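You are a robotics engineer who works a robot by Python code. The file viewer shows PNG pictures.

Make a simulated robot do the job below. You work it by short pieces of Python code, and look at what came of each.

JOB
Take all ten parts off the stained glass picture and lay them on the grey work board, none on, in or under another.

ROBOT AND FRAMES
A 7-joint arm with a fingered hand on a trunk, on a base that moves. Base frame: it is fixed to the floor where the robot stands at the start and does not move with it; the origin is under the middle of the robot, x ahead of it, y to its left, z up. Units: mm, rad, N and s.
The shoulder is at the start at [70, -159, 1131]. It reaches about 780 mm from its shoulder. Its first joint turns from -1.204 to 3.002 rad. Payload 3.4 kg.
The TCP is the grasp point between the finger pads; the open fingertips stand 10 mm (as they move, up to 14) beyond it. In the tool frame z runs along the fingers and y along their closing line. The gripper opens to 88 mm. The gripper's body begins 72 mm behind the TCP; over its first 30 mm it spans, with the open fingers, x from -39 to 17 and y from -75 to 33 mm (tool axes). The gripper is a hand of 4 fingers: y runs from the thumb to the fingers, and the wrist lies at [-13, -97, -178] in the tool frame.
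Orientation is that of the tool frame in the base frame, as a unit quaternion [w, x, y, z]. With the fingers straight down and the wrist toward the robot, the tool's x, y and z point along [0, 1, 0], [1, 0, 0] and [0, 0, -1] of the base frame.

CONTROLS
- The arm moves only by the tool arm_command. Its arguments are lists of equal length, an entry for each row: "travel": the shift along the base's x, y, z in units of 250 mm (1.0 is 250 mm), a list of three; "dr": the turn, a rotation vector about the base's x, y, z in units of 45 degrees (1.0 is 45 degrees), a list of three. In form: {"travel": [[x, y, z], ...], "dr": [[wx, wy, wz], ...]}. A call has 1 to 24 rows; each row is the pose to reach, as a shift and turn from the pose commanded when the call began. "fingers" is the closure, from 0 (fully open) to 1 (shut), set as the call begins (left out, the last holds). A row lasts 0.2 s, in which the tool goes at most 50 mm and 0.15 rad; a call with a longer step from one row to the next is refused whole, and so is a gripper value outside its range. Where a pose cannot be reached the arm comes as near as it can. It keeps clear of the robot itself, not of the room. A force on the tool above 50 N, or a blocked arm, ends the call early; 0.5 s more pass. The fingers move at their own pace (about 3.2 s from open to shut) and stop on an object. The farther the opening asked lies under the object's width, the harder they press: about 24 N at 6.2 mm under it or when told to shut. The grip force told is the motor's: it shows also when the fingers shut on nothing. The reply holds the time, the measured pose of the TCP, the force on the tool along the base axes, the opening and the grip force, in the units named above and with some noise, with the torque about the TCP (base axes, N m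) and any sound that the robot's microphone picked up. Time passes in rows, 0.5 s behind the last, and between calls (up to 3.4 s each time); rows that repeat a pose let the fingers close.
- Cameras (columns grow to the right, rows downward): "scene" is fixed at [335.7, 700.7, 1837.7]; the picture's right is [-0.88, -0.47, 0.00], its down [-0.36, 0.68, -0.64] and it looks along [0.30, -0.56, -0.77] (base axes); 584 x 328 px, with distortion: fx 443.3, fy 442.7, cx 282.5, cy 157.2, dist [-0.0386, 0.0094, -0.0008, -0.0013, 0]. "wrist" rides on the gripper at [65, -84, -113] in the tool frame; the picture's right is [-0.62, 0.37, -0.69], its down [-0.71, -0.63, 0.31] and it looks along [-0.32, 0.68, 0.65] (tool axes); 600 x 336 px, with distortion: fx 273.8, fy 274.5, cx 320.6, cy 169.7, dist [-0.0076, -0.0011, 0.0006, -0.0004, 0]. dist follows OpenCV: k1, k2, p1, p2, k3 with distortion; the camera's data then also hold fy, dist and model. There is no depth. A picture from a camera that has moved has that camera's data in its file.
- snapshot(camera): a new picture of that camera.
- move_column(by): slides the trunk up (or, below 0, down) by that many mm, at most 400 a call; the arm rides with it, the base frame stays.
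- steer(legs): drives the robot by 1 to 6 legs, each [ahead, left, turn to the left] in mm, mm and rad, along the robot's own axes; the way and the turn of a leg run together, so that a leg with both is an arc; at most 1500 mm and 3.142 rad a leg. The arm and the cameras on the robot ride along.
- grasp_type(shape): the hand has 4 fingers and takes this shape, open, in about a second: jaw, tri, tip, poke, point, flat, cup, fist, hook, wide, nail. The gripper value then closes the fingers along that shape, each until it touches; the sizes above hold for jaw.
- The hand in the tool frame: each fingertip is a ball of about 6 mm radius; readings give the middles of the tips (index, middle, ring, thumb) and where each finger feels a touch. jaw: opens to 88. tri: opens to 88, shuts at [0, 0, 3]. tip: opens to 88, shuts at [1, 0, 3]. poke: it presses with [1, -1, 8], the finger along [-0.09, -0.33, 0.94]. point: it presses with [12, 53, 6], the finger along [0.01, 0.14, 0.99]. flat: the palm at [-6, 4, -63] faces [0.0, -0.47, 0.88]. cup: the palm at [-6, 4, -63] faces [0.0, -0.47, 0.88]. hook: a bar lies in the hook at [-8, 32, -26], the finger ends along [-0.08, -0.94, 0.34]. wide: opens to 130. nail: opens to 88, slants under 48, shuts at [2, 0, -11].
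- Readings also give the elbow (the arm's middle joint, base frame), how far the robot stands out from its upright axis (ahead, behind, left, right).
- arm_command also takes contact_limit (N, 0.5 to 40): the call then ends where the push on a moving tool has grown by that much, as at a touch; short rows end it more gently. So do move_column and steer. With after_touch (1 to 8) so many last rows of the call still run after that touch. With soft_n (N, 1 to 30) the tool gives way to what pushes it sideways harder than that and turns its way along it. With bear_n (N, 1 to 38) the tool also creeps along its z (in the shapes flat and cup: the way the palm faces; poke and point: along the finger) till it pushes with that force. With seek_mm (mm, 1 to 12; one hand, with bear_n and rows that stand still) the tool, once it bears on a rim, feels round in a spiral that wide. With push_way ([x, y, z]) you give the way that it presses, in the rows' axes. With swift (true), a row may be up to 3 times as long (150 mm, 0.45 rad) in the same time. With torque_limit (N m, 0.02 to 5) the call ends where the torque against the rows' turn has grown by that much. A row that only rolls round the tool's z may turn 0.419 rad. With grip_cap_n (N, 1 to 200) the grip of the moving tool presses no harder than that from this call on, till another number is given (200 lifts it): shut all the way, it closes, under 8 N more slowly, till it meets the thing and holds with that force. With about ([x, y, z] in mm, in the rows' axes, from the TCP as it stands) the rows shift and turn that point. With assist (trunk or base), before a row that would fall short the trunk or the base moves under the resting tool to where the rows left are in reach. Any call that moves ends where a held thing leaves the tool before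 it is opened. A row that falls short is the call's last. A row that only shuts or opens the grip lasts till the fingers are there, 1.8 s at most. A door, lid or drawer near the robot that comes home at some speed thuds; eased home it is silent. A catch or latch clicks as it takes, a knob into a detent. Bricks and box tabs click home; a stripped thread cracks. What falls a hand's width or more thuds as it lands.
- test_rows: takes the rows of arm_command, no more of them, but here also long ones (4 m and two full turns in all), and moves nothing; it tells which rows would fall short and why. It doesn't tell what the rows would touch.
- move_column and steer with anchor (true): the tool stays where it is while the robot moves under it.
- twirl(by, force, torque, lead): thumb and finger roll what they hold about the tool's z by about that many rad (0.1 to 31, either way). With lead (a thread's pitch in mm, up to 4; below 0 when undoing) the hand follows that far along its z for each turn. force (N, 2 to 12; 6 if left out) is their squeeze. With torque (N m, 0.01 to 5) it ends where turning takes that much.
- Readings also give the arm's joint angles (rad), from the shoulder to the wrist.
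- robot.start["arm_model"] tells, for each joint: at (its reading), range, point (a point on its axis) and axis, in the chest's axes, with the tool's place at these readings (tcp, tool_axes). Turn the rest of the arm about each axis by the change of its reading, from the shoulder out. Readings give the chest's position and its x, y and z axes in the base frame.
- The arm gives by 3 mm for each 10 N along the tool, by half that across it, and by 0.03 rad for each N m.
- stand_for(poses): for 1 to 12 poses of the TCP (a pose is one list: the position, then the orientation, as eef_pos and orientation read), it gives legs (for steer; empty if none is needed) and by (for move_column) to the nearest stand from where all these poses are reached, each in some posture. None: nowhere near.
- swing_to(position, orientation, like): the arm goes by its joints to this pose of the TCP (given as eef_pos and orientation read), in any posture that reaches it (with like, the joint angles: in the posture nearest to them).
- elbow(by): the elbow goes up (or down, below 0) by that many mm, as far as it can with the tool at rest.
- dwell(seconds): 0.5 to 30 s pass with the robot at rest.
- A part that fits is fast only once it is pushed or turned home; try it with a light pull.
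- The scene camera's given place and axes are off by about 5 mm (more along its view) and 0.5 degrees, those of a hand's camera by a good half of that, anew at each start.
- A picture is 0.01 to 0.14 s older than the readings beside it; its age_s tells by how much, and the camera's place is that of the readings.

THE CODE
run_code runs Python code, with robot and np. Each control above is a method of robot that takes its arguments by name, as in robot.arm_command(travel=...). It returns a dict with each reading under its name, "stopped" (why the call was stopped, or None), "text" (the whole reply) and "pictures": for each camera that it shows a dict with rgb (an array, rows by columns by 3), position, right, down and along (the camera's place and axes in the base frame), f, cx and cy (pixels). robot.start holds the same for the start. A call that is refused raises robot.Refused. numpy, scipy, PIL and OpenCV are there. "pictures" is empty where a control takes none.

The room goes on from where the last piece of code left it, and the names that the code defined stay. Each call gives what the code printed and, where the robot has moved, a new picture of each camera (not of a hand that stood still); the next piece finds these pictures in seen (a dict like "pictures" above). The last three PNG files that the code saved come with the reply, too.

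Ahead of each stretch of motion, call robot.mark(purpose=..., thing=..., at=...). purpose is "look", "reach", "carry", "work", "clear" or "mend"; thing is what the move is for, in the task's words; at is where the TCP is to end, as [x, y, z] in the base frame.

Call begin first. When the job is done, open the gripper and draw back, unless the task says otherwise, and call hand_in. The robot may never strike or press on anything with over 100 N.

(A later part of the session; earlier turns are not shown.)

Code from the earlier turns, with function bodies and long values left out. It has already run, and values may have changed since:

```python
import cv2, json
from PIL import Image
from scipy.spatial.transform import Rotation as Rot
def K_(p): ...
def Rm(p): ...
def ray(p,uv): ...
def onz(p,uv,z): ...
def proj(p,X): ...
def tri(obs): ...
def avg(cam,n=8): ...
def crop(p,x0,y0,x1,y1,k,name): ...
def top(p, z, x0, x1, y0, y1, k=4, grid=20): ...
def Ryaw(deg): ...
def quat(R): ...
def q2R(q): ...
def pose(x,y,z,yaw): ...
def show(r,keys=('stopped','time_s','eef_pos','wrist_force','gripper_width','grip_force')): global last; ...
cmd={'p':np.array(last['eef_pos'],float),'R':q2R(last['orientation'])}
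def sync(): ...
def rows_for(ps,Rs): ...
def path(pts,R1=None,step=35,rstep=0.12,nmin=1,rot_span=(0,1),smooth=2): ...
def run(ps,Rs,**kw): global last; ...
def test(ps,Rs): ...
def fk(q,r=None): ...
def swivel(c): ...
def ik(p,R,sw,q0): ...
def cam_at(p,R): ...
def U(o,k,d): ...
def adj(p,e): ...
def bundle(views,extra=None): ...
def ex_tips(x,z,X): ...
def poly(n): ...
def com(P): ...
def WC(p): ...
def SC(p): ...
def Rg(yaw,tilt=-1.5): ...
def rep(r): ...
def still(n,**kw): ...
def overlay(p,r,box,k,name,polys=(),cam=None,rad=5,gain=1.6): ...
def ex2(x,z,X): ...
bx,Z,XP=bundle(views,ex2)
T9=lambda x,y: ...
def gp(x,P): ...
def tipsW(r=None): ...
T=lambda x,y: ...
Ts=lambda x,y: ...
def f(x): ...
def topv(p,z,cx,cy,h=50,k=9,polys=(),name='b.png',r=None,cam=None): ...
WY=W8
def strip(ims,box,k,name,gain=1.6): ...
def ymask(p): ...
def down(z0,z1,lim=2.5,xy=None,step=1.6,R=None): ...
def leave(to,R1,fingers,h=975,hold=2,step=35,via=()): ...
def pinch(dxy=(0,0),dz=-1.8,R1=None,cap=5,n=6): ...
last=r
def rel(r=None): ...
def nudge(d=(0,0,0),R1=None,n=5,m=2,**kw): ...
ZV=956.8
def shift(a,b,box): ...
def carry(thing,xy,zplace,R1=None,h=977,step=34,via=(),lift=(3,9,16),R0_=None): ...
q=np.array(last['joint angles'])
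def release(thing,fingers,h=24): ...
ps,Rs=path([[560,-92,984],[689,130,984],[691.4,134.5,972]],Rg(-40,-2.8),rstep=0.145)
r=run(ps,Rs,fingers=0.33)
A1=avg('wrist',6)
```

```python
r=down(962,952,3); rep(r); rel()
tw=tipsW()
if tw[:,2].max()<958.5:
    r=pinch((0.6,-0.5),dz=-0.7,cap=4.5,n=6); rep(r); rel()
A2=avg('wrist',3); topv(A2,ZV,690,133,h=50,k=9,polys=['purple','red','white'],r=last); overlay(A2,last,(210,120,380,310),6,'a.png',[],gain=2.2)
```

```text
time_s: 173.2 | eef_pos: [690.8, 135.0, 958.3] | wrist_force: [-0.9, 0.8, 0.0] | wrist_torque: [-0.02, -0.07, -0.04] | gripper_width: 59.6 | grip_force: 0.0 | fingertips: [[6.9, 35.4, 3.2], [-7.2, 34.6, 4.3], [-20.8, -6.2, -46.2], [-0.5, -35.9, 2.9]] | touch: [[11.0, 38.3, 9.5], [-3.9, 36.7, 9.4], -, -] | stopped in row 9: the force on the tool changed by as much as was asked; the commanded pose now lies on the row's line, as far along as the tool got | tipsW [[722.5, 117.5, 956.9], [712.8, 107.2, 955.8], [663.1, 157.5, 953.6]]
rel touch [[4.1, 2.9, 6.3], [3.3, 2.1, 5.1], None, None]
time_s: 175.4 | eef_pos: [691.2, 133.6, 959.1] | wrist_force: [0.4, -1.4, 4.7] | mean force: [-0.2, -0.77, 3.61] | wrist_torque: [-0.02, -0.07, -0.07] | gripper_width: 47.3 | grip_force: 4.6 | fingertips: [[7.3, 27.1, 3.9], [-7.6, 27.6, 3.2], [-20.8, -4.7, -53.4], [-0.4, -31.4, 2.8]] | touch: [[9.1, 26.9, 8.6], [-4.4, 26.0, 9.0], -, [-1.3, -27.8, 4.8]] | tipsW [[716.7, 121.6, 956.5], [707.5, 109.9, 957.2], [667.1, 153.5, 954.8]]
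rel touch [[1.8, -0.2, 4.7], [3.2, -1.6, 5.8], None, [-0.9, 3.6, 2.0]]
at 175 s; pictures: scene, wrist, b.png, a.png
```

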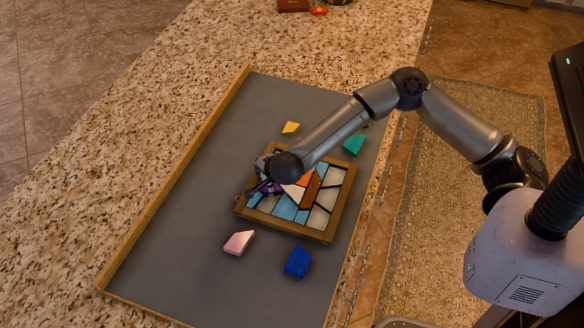

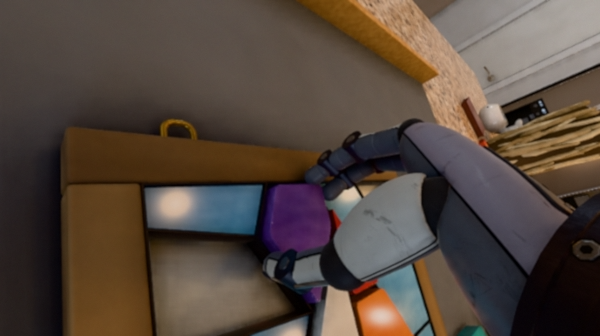

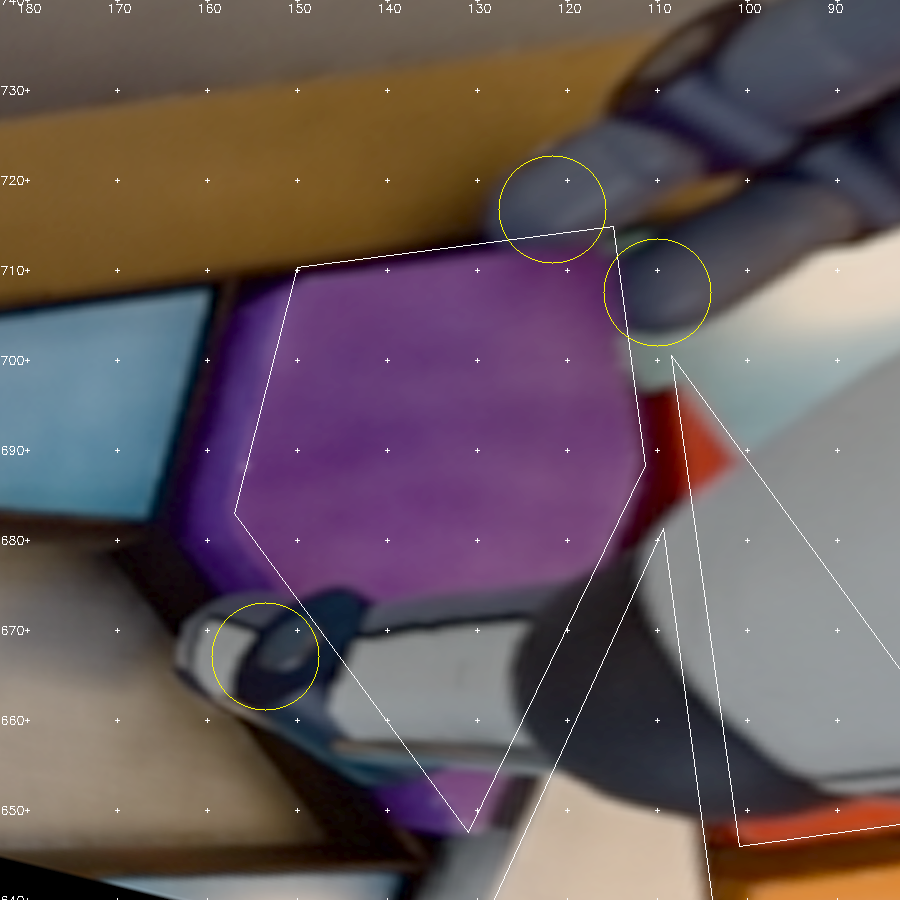

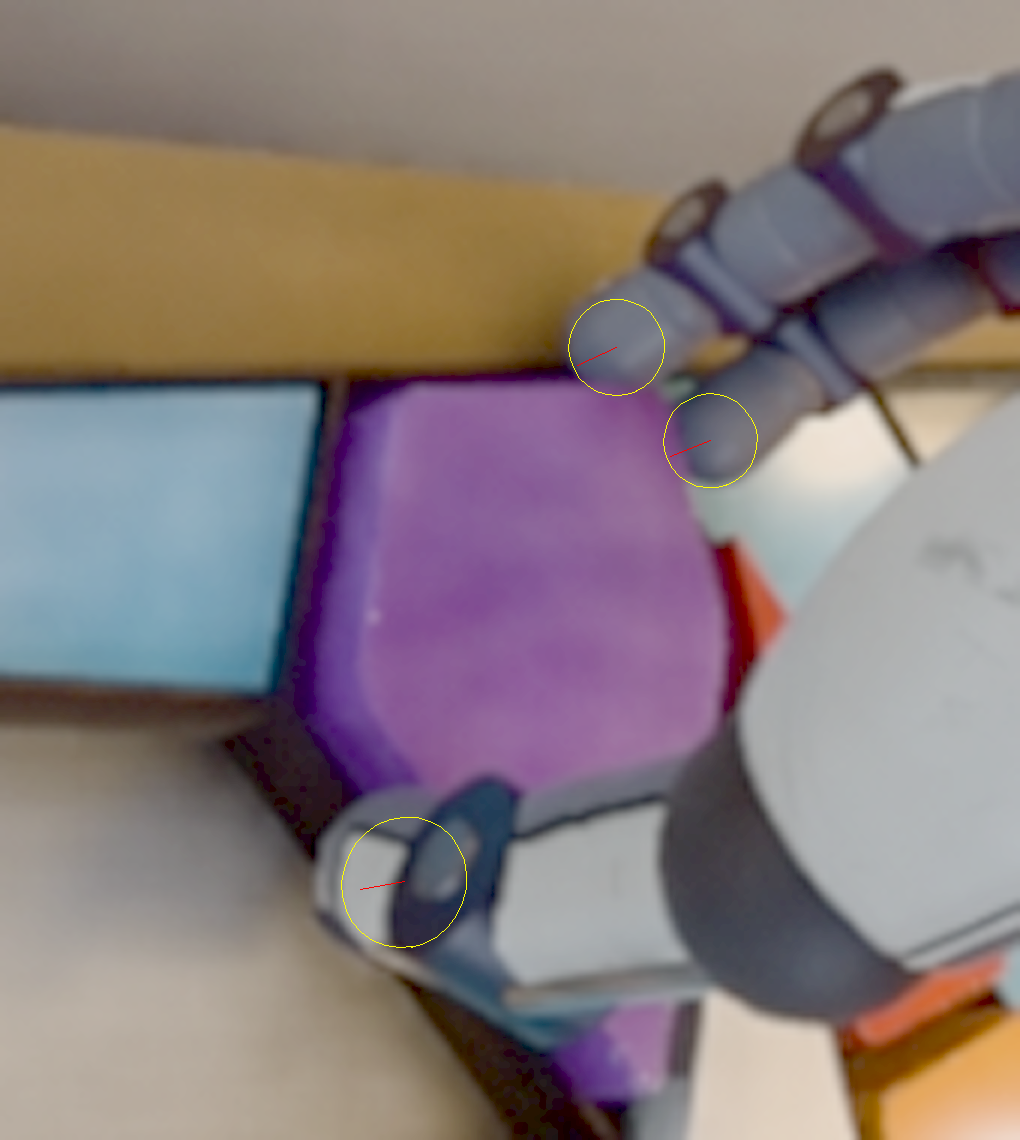

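```python
robot.mark(purpose='carry',thing='purple part',at=[800,105,950])
r=nudge((0,-0.3,2.2),n=5,m=3); rep(r); rel()
A3=avg('wrist',3); strip([A2,A3],(235,135,375,305),6,'a.png',gain=2)
```

```text
time_s: 176.5 | eef_pos: [691.8, 134.1, 960.3] | wrist_force: [0.2, -0.2, -0.7] | mean force: [-0.42, 0.32, -0.74] | wrist_torque: [0.01, -0.01, 0.01] | gripper_width: 46.7 | grip_force: 4.2 | fingertips: [[7.3, 27.1, 3.9], [-8.6, 26.5, 3.7], [-20.8, -4.7, -53.4], [-0.4, -31.4, 2.8]] | touch: [[4.6, 23.8, 4.4], [-5.5, 24.4, 3.6], -, [-0.9, -26.8, 3.2]] | tipsW [[717.4, 122.2, 957.6], [706.7, 110.4, 957.8], [667.6, 153.8, 956.1]]
rel touch [[-2.7, -3.3, 0.5], [3.1, -2.1, -0.1], None, [-0.5, 4.6, 0.4]]
at 177 s; pictures: scene, wrist, a.png
```

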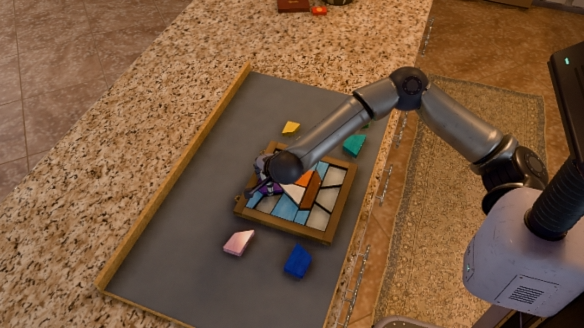

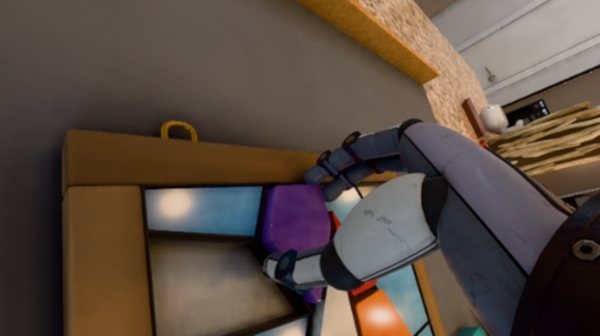

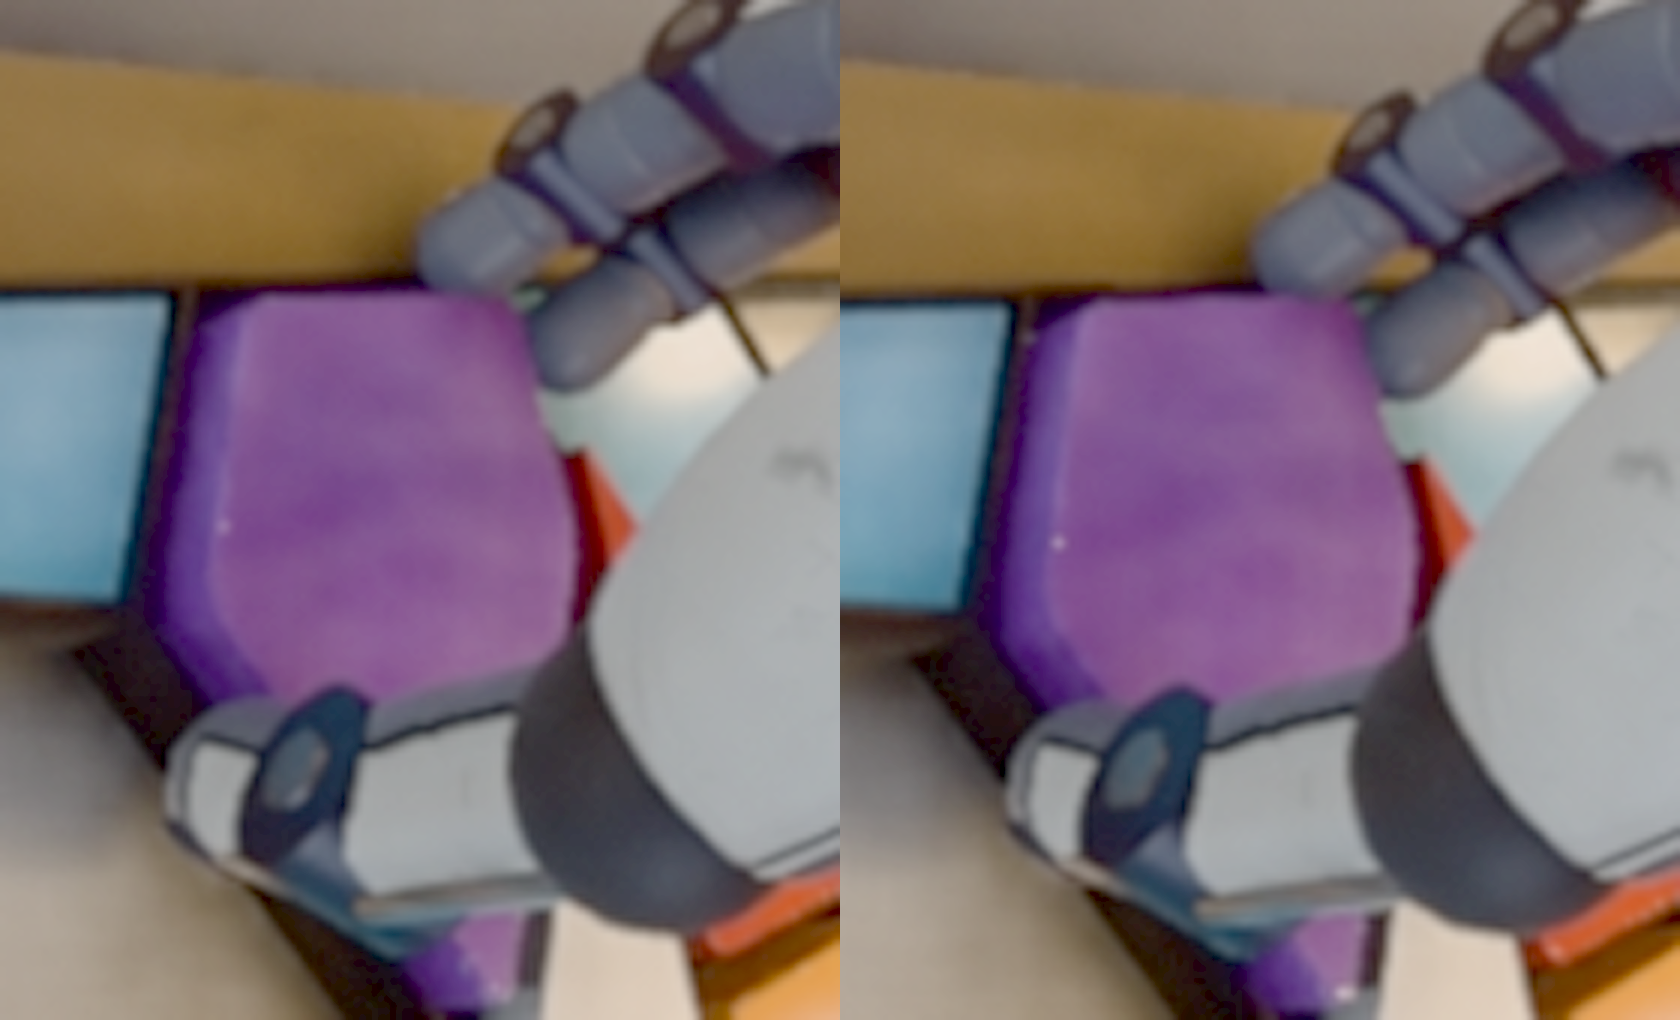

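```python
tr,dr=rows_for([cmd['p']+[0,0,18],[803,105,977],[803,105,948]],[cmd['R'],Rg(-15,-2.8),Rg(-15,-2.8)])
tx=robot.test_rows(travel=tr,dr=dr)['text']; print(tx)
if tx.startswith('every'):
    r=carry('purple part',[803,105],951,Rg(-15,-2.8),lift=(2,5,9,13),h=978,step=28); rep(r); rel()
    if not r['stopped']:
        r=down(954,944,2); rep(r)
```

```text
every row is in reach
fingertips at the last pose, as now bent (base frame): [[832.0, 105.0, 946.0], [827.0, 90.0, 947.0], [790.0, 86.0, 1001.0], [773.0, 113.0, 944.0]]
time_s: 179.8 | eef_pos: [802.7, 104.2, 954.8] | wrist_force: [0.0, 0.1, -0.2] | wrist_torque: [-0.01, -0.03, 0.04] | gripper_width: 43.9 | grip_force: 4.6 | fingertips: [[8.9, 26.3, 2.9], [-7.4, 27.4, 4.2], [-20.8, -4.7, -53.4], [0.1, -32.0, 2.0]] | touch: [[4.9, 24.3, 3.3], [-4.6, 24.2, 4.0], -, [-1.2, -27.3, 2.8]] | tipsW [[830.5, 105.9, 953.3], [827.4, 89.9, 952.1], [772.0, 112.6, 951.1]]
rel touch [[-4.0, -2.0, 0.4], [2.8, -3.2, -0.2], None, [-1.3, 4.7, 0.8]]
time_s: 181.6 | eef_pos: [802.4, 106.0, 950.4] | wrist_force: [1.2, 0.2, 0.2] | wrist_torque: [0.01, -0.03, 0.0] | gripper_width: 43.8 | grip_force: 4.6 | fingertips: [[8.1, 26.9, 2.8], [-7.4, 27.4, 4.2], [-20.8, -4.7, -53.4], [0.1, -32.0, 2.0]] | touch: [[5.0, 24.5, 2.7], [-3.5, 24.1, 4.0], -, [-0.3, -27.3, 3.4]] | stopped in row 6: the force on the tool changed by as much as was asked; the commanded pose now lies on the row's line, as far along as the tool got | tipsW [[830.6, 106.8, 949.1], [827.1, 91.7, 947.7], [771.7, 114.4, 946.7]]
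at 182 s; pictures: scene, wrist
```

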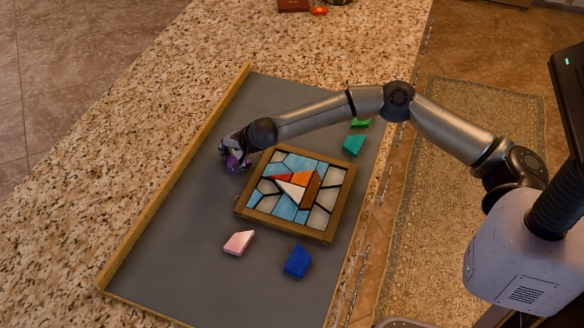

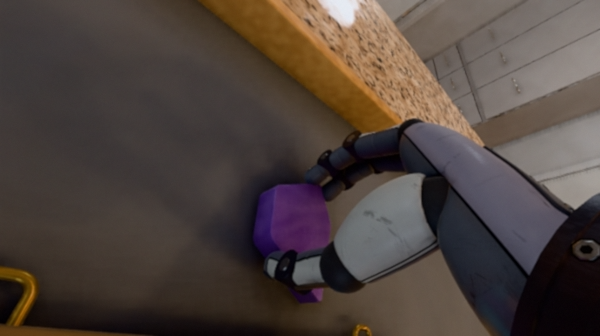

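```python
r=release('purple part',0.36)
T0=np.array([621,74.4])+5.8*np.array([0.292,-0.956])
robot.mark(purpose='reach',thing='orange part',at=[T0[0],T0[1],961.5])
ps,Rs=path([[790,103,984],[T0[0]+4,T0[1]+1,984],[T0[0],T0[1],972]],Rg(-73,3.6),rstep=0.14)
test(ps+[ps[-1]+[2,-14,-5]],Rs+[Rg(-73,-12)])
r=run(ps,Rs,fingers=0.475); rep(r); print(r['joint angles'],r['elbow'])
A1=avg('wrist',6); topv(A1,ZV,620,72,h=45,k=10,polys=['orange','red','white','brown'],r=last); overlay(A1,last,(210,120,380,320),5,'a.png',[],gain=2.2)
```

```text
every row is in reach
fingertips at the last pose, as now bent (base frame): [[642.0, 23.0, 971.0], [629.0, 19.0, 970.0], [601.0, 62.0, 1011.0], [616.0, 86.0, 957.0]]
time_s: 187.0 | eef_pos: [626.8, 67.0, 970.0] | wrist_force: [0.5, -0.2, -0.2] | wrist_torque: [0.01, -0.02, 0.01] | gripper_width: 46.6 | grip_force: 0.0 | fingertips: [[6.5, 30.5, 2.2], [-6.4, 28.8, 3.1], [-20.6, -6.5, -45.9], [-0.3, -29.8, 2.7]] | tipsW [[642.0, 39.9, 966.0], [629.1, 37.8, 965.2], [617.7, 95.5, 969.0]]
[2.185, 0.473, 0.803, 1.639, -1.436, -1.56, 2.395] [424.7, -74.6, 1261.6]
at 187 s; pictures: scene, wrist, b.png, a.png
```

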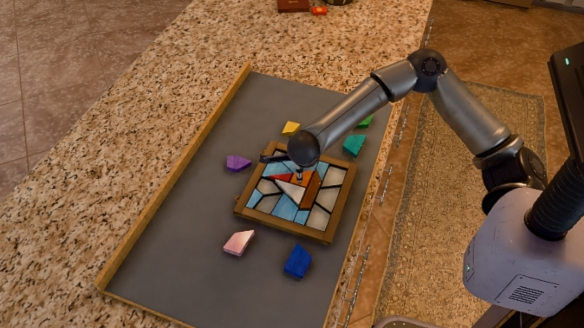

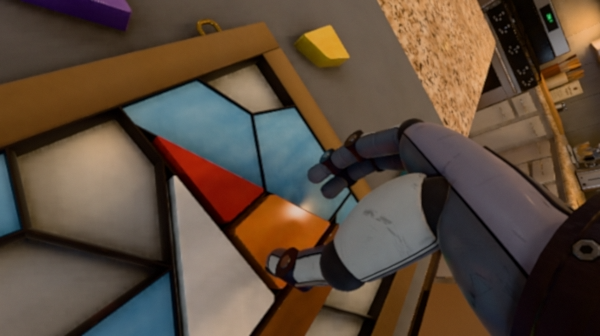

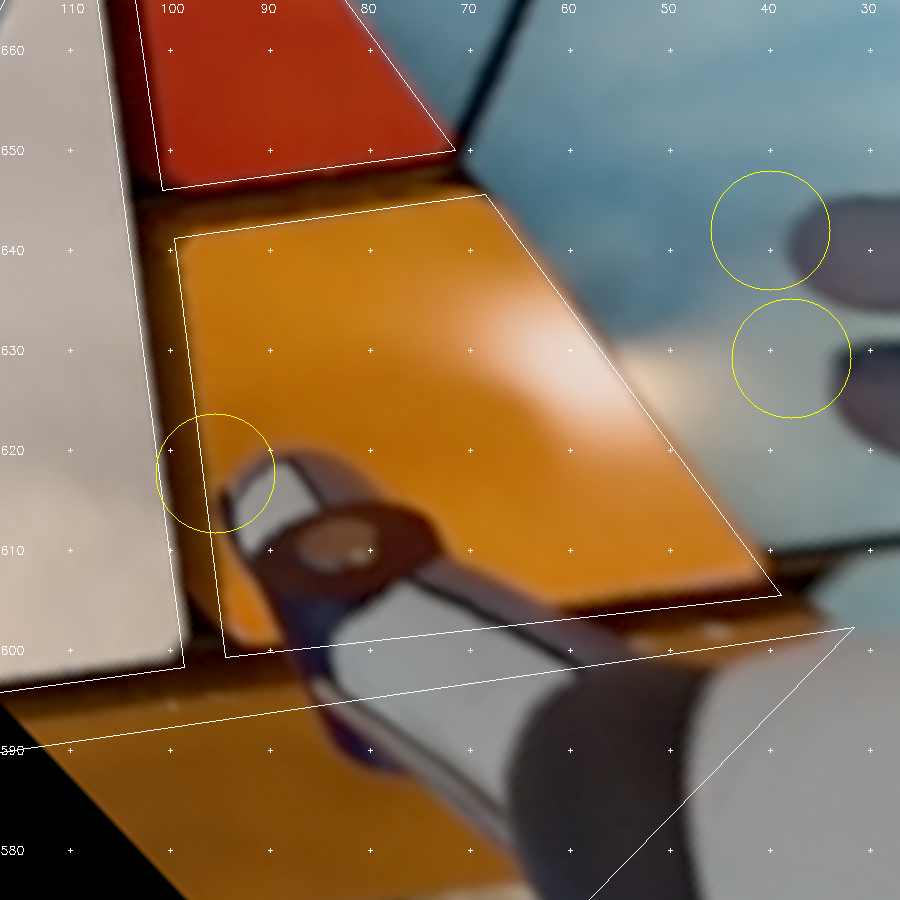

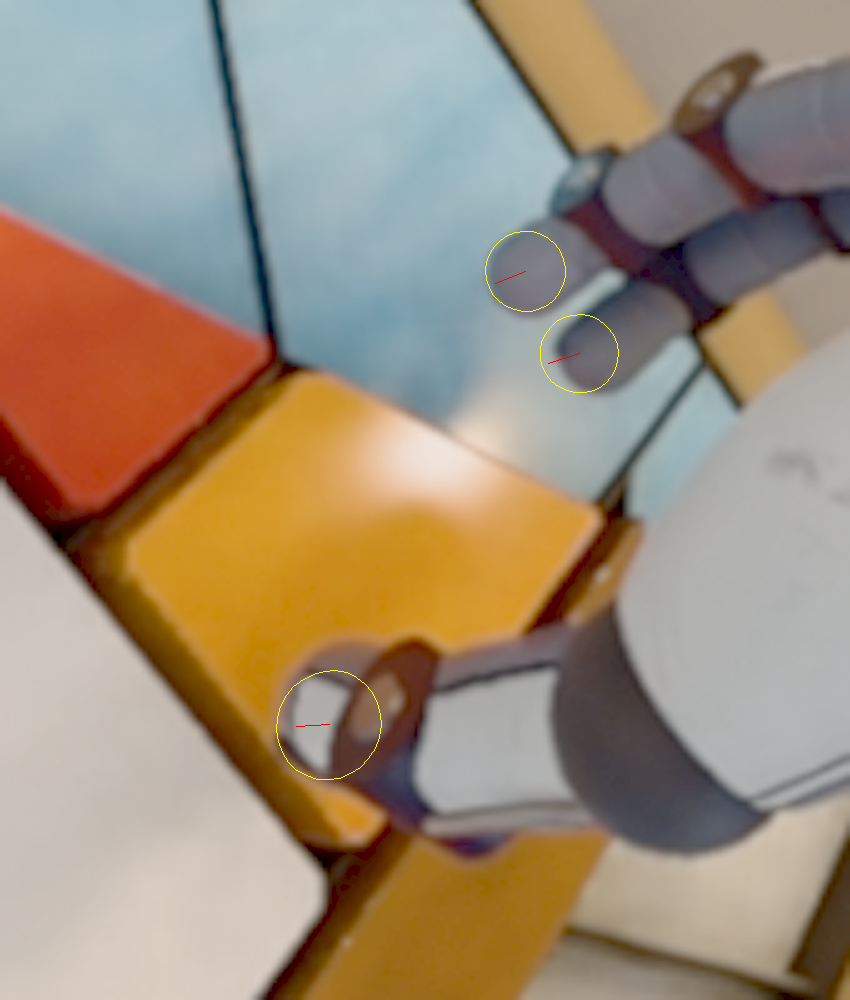

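```python
p=avg('wrist',8); s=avg('scene',6)
topv(p,ZV,625,90,h=80,k=6,polys=['orange','red','white','brown'],name='b.png',r=last)
Image.fromarray(cv2.resize(p['rgb'],None,fx=2,fy=2,interpolation=cv2.INTER_CUBIC)).save('a.png')
Image.fromarray(cv2.resize(s['rgb'],None,fx=2,fy=2,interpolation=cv2.INTER_CUBIC)).save('c.png')
print({k:np.round(poly(k),1).tolist() for k in XP})
```

```text
Traceback (most recent call last):
  File "code87", line 5, in <module>
    print({k:np.round(poly(k),1).tolist() for k in XP})
                      ~~~~^^^
  File "code13", line 7, in poly
    def poly(n): return np.array([XP[n+'.'+k] for k in ORD[n].split()])
                                                       ~~~^^^
KeyError: 'f.TL'
at 187 s; pictures: b.png, a.png, c.png
```

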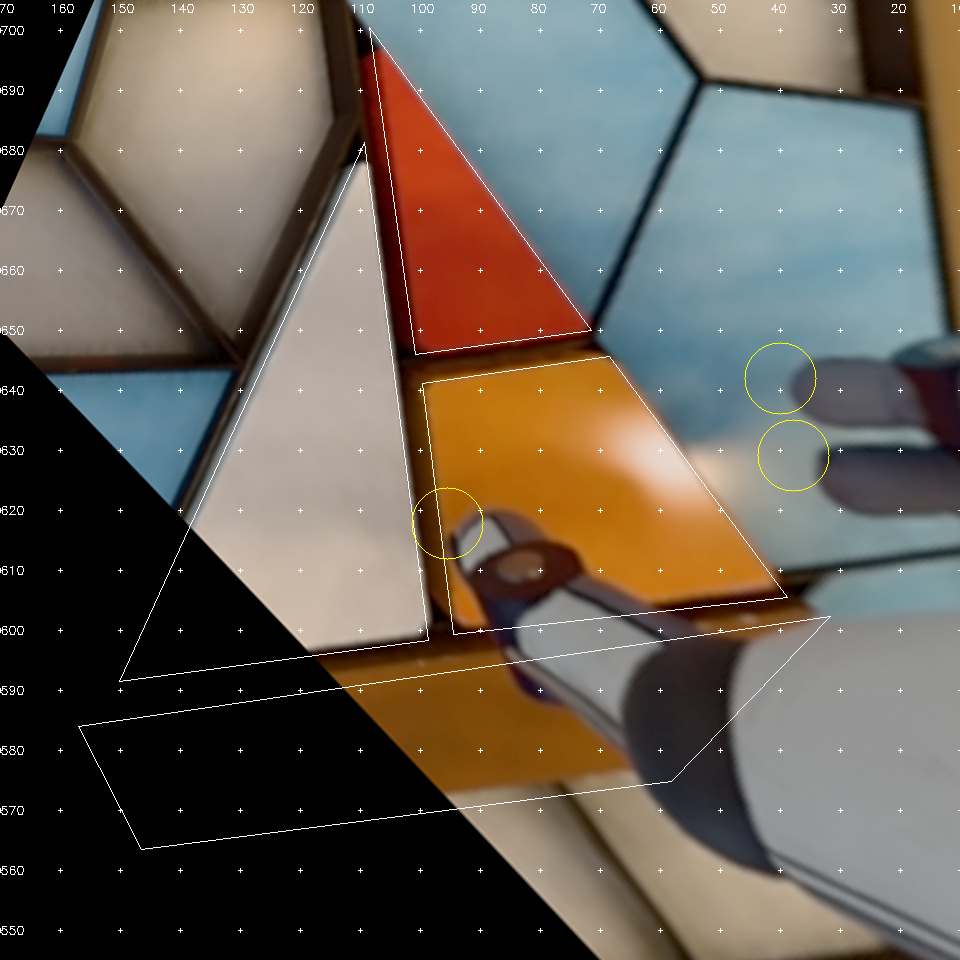

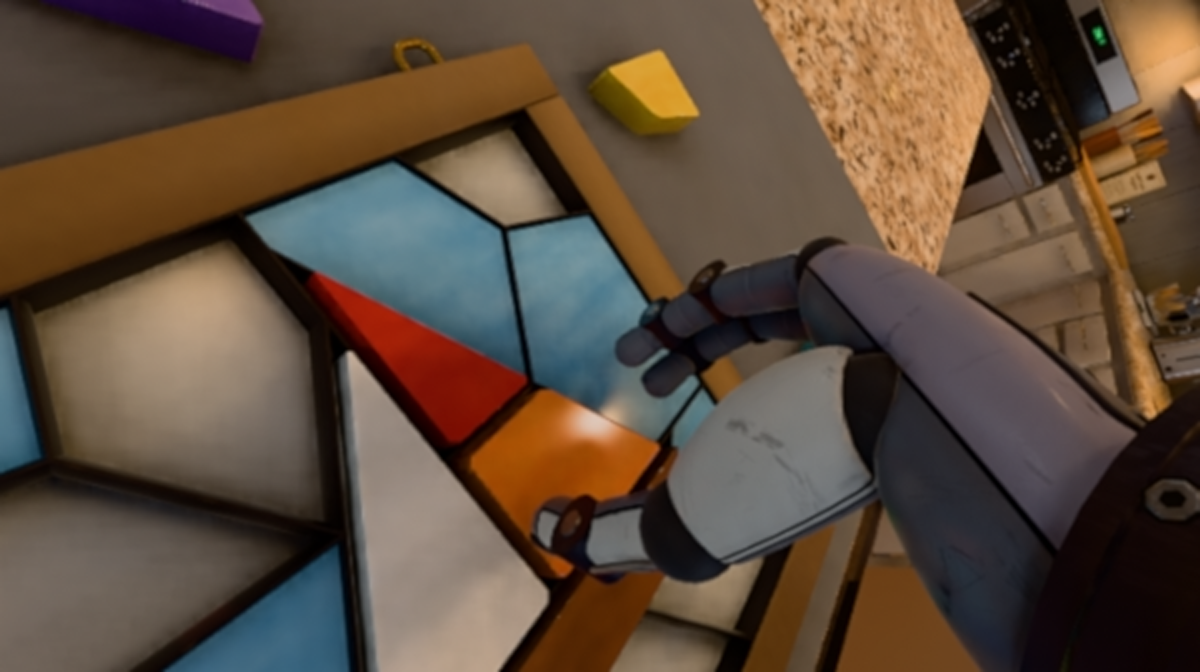

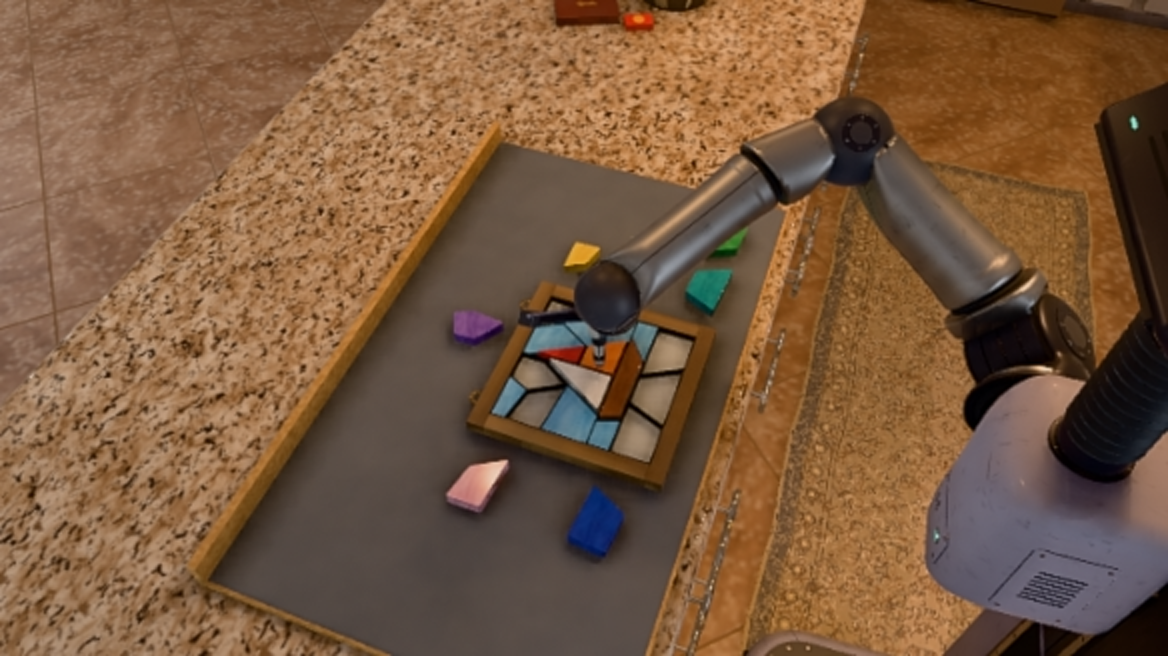

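```python
cmd['p']=np.array(last['eef_pos'],float)
robot.mark(purpose='reach',thing='orange part',at=[623.3,68.0,961])
r=down(966,960.5,2.0,xy=(623.3,68.0),step=1.3)
rep(r); rel()
p=avg('wrist',8)
topv(p,ZV,622,75,h=45,k=10,polys=['orange','red','white','brown'],name='b.png',r=last)
Image.fromarray(cv2.resize(p['rgb'][150:320,200:400],None,fx=5,fy=5,interpolation=cv2.INTER_CUBIC)).save('a.png')
```

```text
time_s: 188.4 | eef_pos: [620.6, 69.6, 962.5] | wrist_force: [-0.7, -0.3, 1.2] | wrist_torque: [0.04, -0.02, 0.01] | gripper_width: 46.6 | grip_force: 0.0 | fingertips: [[6.5, 30.5, 2.2], [-6.4, 28.8, 3.1], [-20.6, -6.5, -45.9], [-0.3, -29.8, 2.7]] | touch: [-, -, -, [1.7, -31.5, 9.0]] | tipsW [[635.8, 42.5, 958.5], [622.9, 40.4, 957.7], [611.5, 98.1, 961.5]]
rel touch [None, None, None, [2.0, -1.7, 6.3]]
at 188 s; pictures: scene, wrist, b.png, a.png
```

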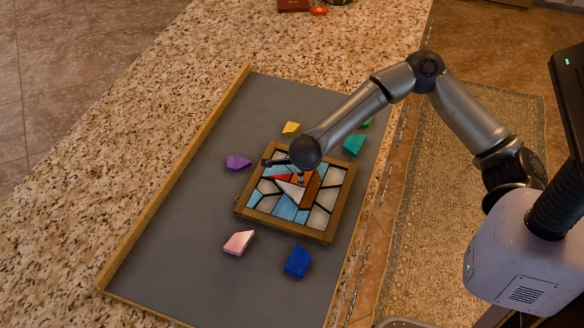

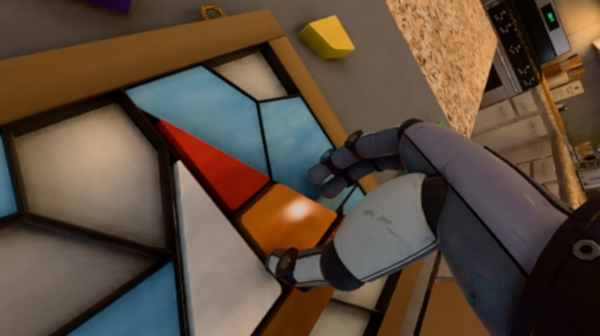

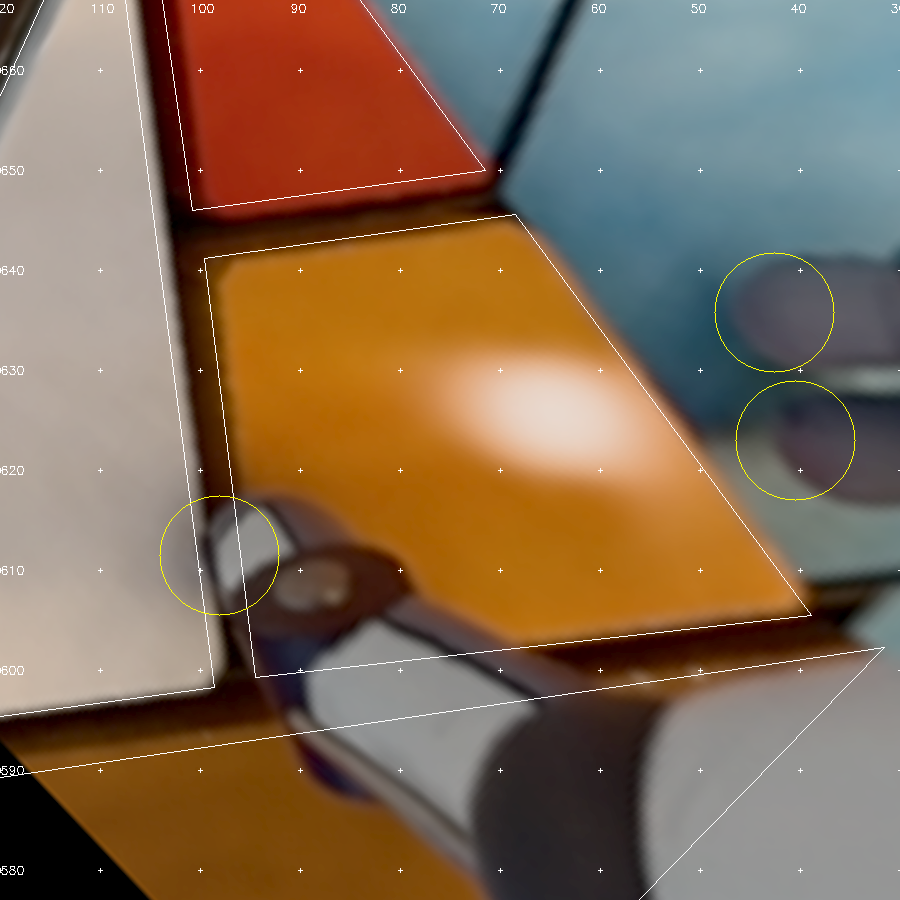

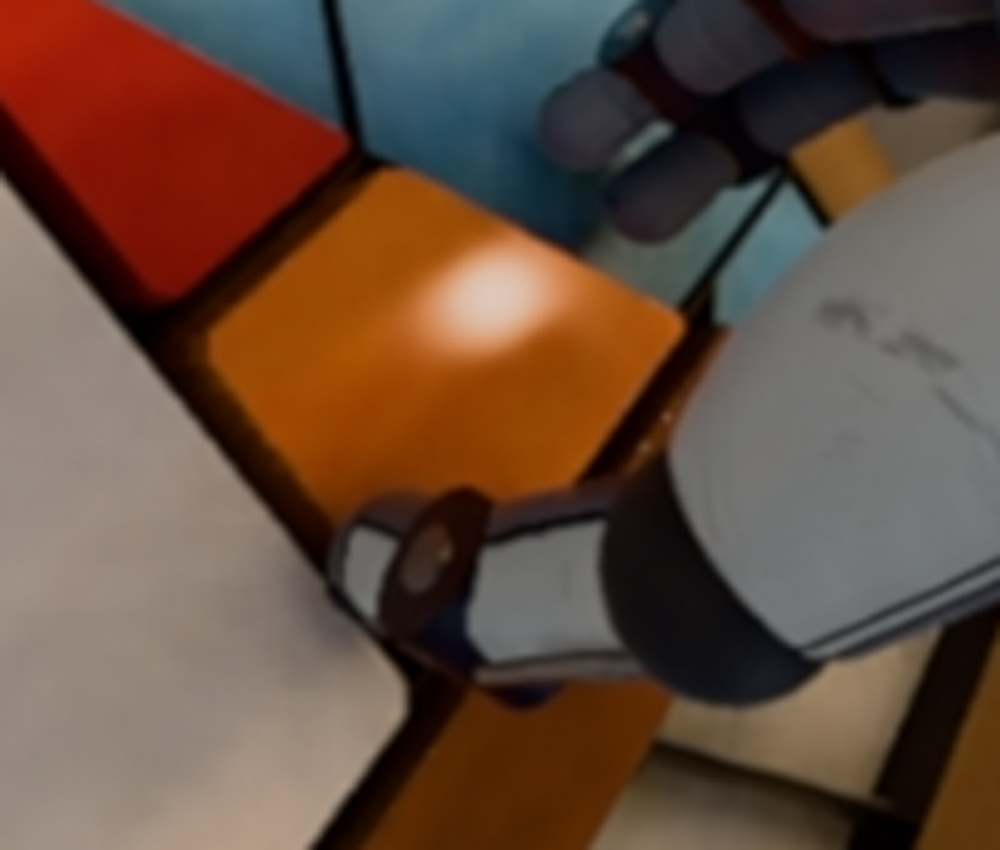

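```python
r=nudge((1.0,-2.0,-0.3),n=3,m=2,contact_limit=4)
rep(r); rel(); print(cmd['p'])
p=avg('wrist',8)
topv(p,ZV,622,75,h=45,k=10,polys=['orange','red','white','brown'],name='b.png',r=last)
Image.fromarray(cv2.resize(p['rgb'][150:320,200:400],None,fx=5,fy=5,interpolation=cv2.INTER_CUBIC)).save('a.png')
```

```text
time_s: 189.8 | eef_pos: [622.9, 67.4, 962.0] | wrist_force: [1.4, 1.6, 1.6] | wrist_torque: [0.04, 0.01, 0.03] | gripper_width: 47.1 | grip_force: 0.1 | fingertips: [[6.5, 30.5, 2.2], [-6.4, 28.8, 3.1], [-20.6, -6.5, -45.9], [-0.4, -30.7, 1.7]] | touch: [-, -, -, [-0.1, -30.2, 7.9]] | tipsW [[638.1, 40.4, 958.0], [625.2, 38.2, 957.2], [613.5, 96.7, 962.2]]
rel touch [None, None, None, [0.3, 0.5, 6.2]]
[624.3  66.  960.5]
at 190 s; pictures: scene, wrist, b.png, a.png
```

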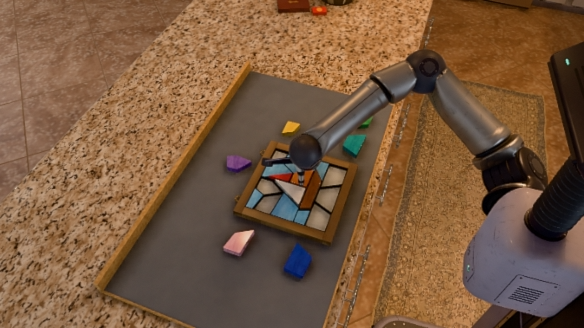

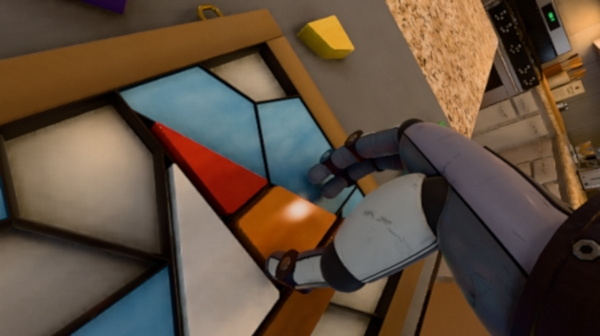

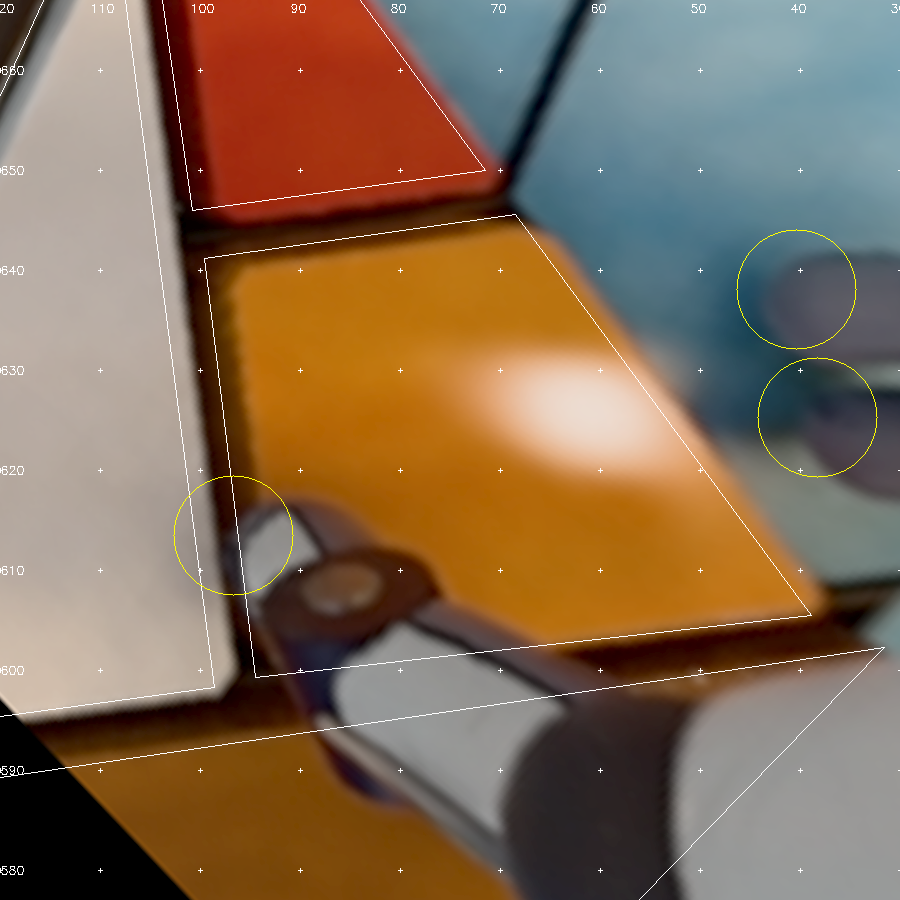

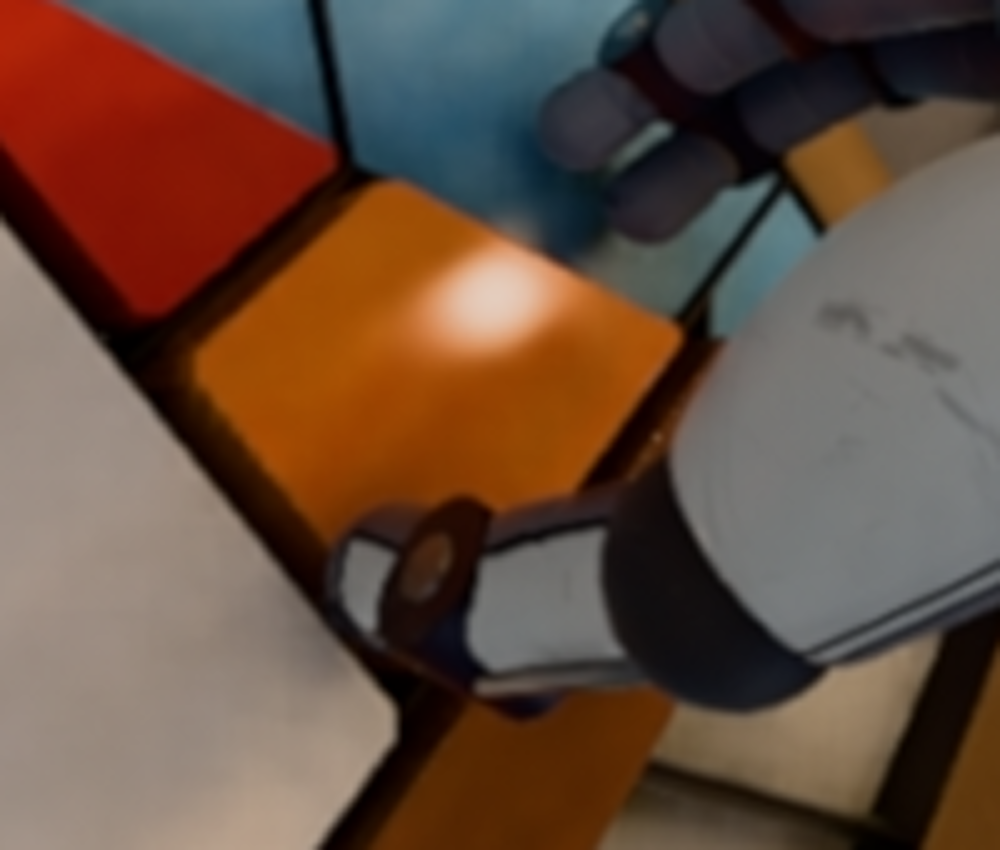

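```python
r=pinch(dxy=(-0.3,0.5),dz=-1.3,R1=Rg(-73,5.1),cap=3,n=6)
rep(r); rel(); print(cmd['p'])
def look(cx=622,cy=75,h=45,k=10,polys=['orange','red','white','brown'],box=(200,150,400,320),z=None):
    global p
    p=avg('wrist',8)
    topv(p,ZV if z is None else z,cx,cy,h=h,k=k,polys=polys,name='b.png',r=last)
    im=p['rgb'][box[1]:box[3],box[0]:box[2]]
    im=(255*(im/255.)**(1/1.4)).astype(np.uint8)
    Image.fromarray(cv2.resize(im,None,fx=5,fy=5,interpolation=cv2.INTER_CUBIC)).save('a.png')
look()
```

```text
time_s: 191.7 | eef_pos: [621.3, 67.7, 961.5] | wrist_force: [-0.1, 0.5, 3.4] | mean force: [0.74, -0.33, 2.94] | wrist_torque: [0.08, 0.0, -0.01] | gripper_width: 33.1 | grip_force: 3.2 | fingertips: [[7.5, 15.9, 3.1], [-7.3, 20.8, 2.6], [-21.0, -5.9, -49.2], [0.9, -30.0, 3.3]] | touch: [[6.2, 10.5, 3.9], [-9.8, 18.0, 7.4], -, [-2.1, -31.2, 9.2]] | tipsW [[633.0, 55.0, 957.0], [620.3, 46.0, 957.2], [613.3, 96.8, 960.8]]
rel touch [[-1.3, -5.4, 0.8], [-2.5, -2.8, 4.8], None, [-3.0, -1.2, 5.9]]
[624.   66.5 959.2]
at 192 s; pictures: scene, wrist, b.png, a.png
```

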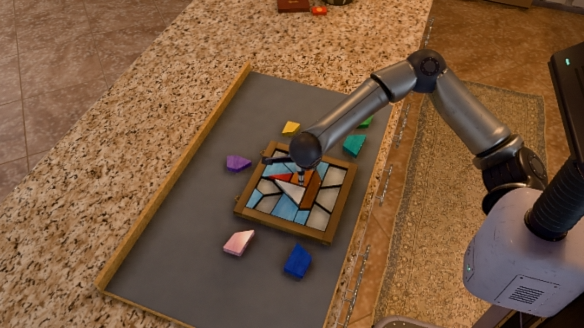

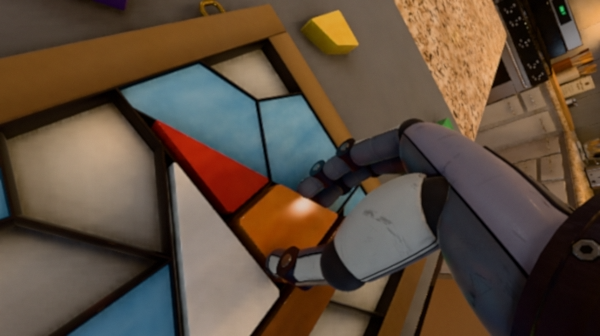

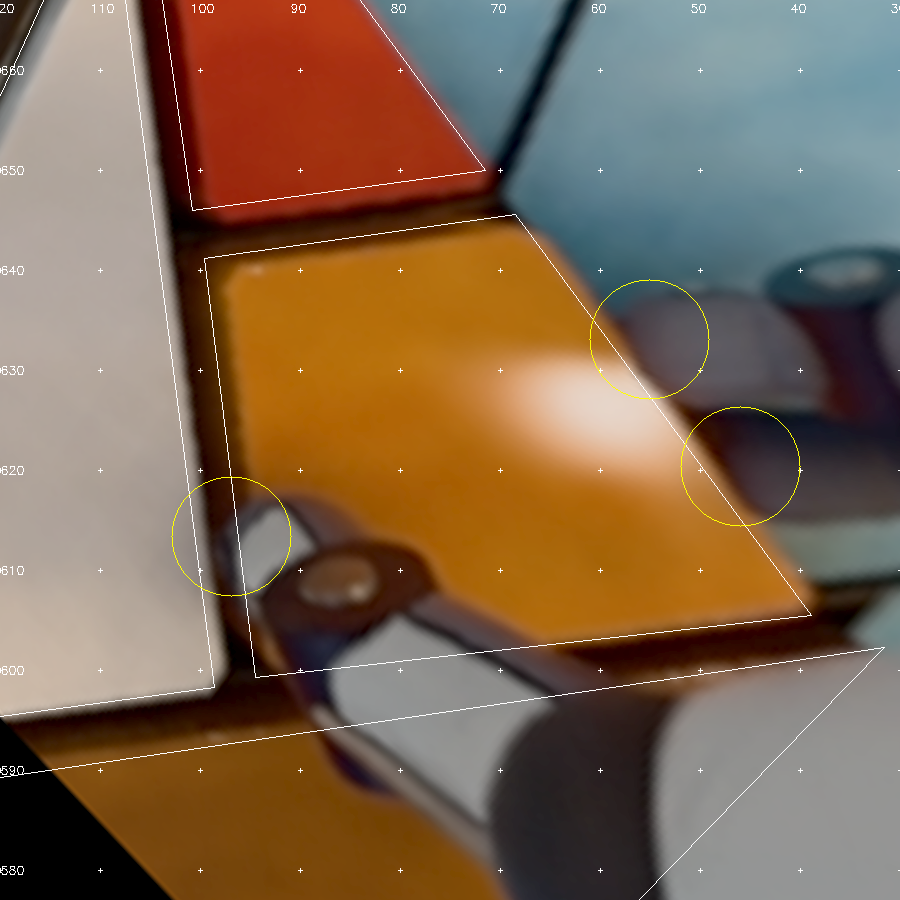

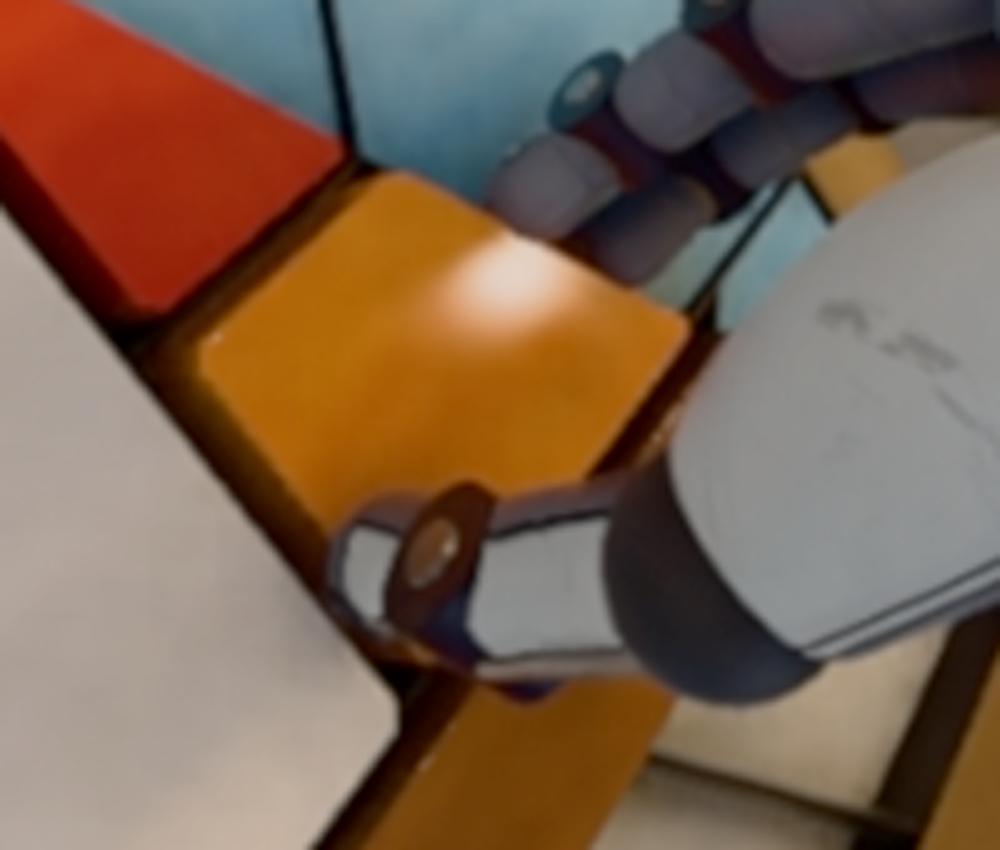

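```python
AX=np.array([-0.796,-0.606,0.]); 
PIV=cmd['p']+(np.array([610.2,97.1,955.0])-np.array(last['eef_pos']))
def tip_up(deg,n=4,d=(0,0,0),hold=2,**kw):
    global PIV
    p0=cmd['p'].copy(); R0_=cmd['R']; ps=[];Rs=[]
    for i in range(n+hold):
        f=min(1,(i+1)/n); Q=Rot.from_rotvec(AX*np.radians(deg*f)).as_matrix()
        ps.append(PIV+Q@(p0-PIV)+f*np.array(d)); Rs.append(Q@R0_)
    PIV=PIV+np.array(d)
    return ps,Rs
ps,Rs=tip_up(7,n=4,d=(-0.2,0.4,0.3))
robot.mark(purpose='work',thing='orange part',at=ps[-1].tolist())
r=run(ps,Rs); rep(r); rel(); print(cmd['p'])
look()
```

```text
time_s: 193.1 | eef_pos: [620.8, 67.8, 964.8] | wrist_force: [0.1, 1.7, 1.3] | mean force: [0.49, 0.88, 0.62] | wrist_torque: [0.07, 0.03, -0.02] | gripper_width: 33.1 | grip_force: 2.5 | fingertips: [[7.9, 14.8, 2.7], [-7.3, 20.8, 2.6], [-21.1, -4.6, -50.8], [0.9, -30.0, 3.3]] | touch: [[6.2, 11.7, 5.8], [-8.8, 16.2, 6.1], -, [-2.9, -30.7, 9.3]] | tipsW [[632.8, 55.9, 962.8], [620.0, 45.7, 962.5], [613.1, 96.7, 960.7]]
rel touch [[-1.7, -3.1, 3.1], [-1.5, -4.6, 3.5], None, [-3.8, -0.7, 6.0]]
[623.18  67.71 963.12]
at 193 s; pictures: scene, wrist, b.png, a.png
```

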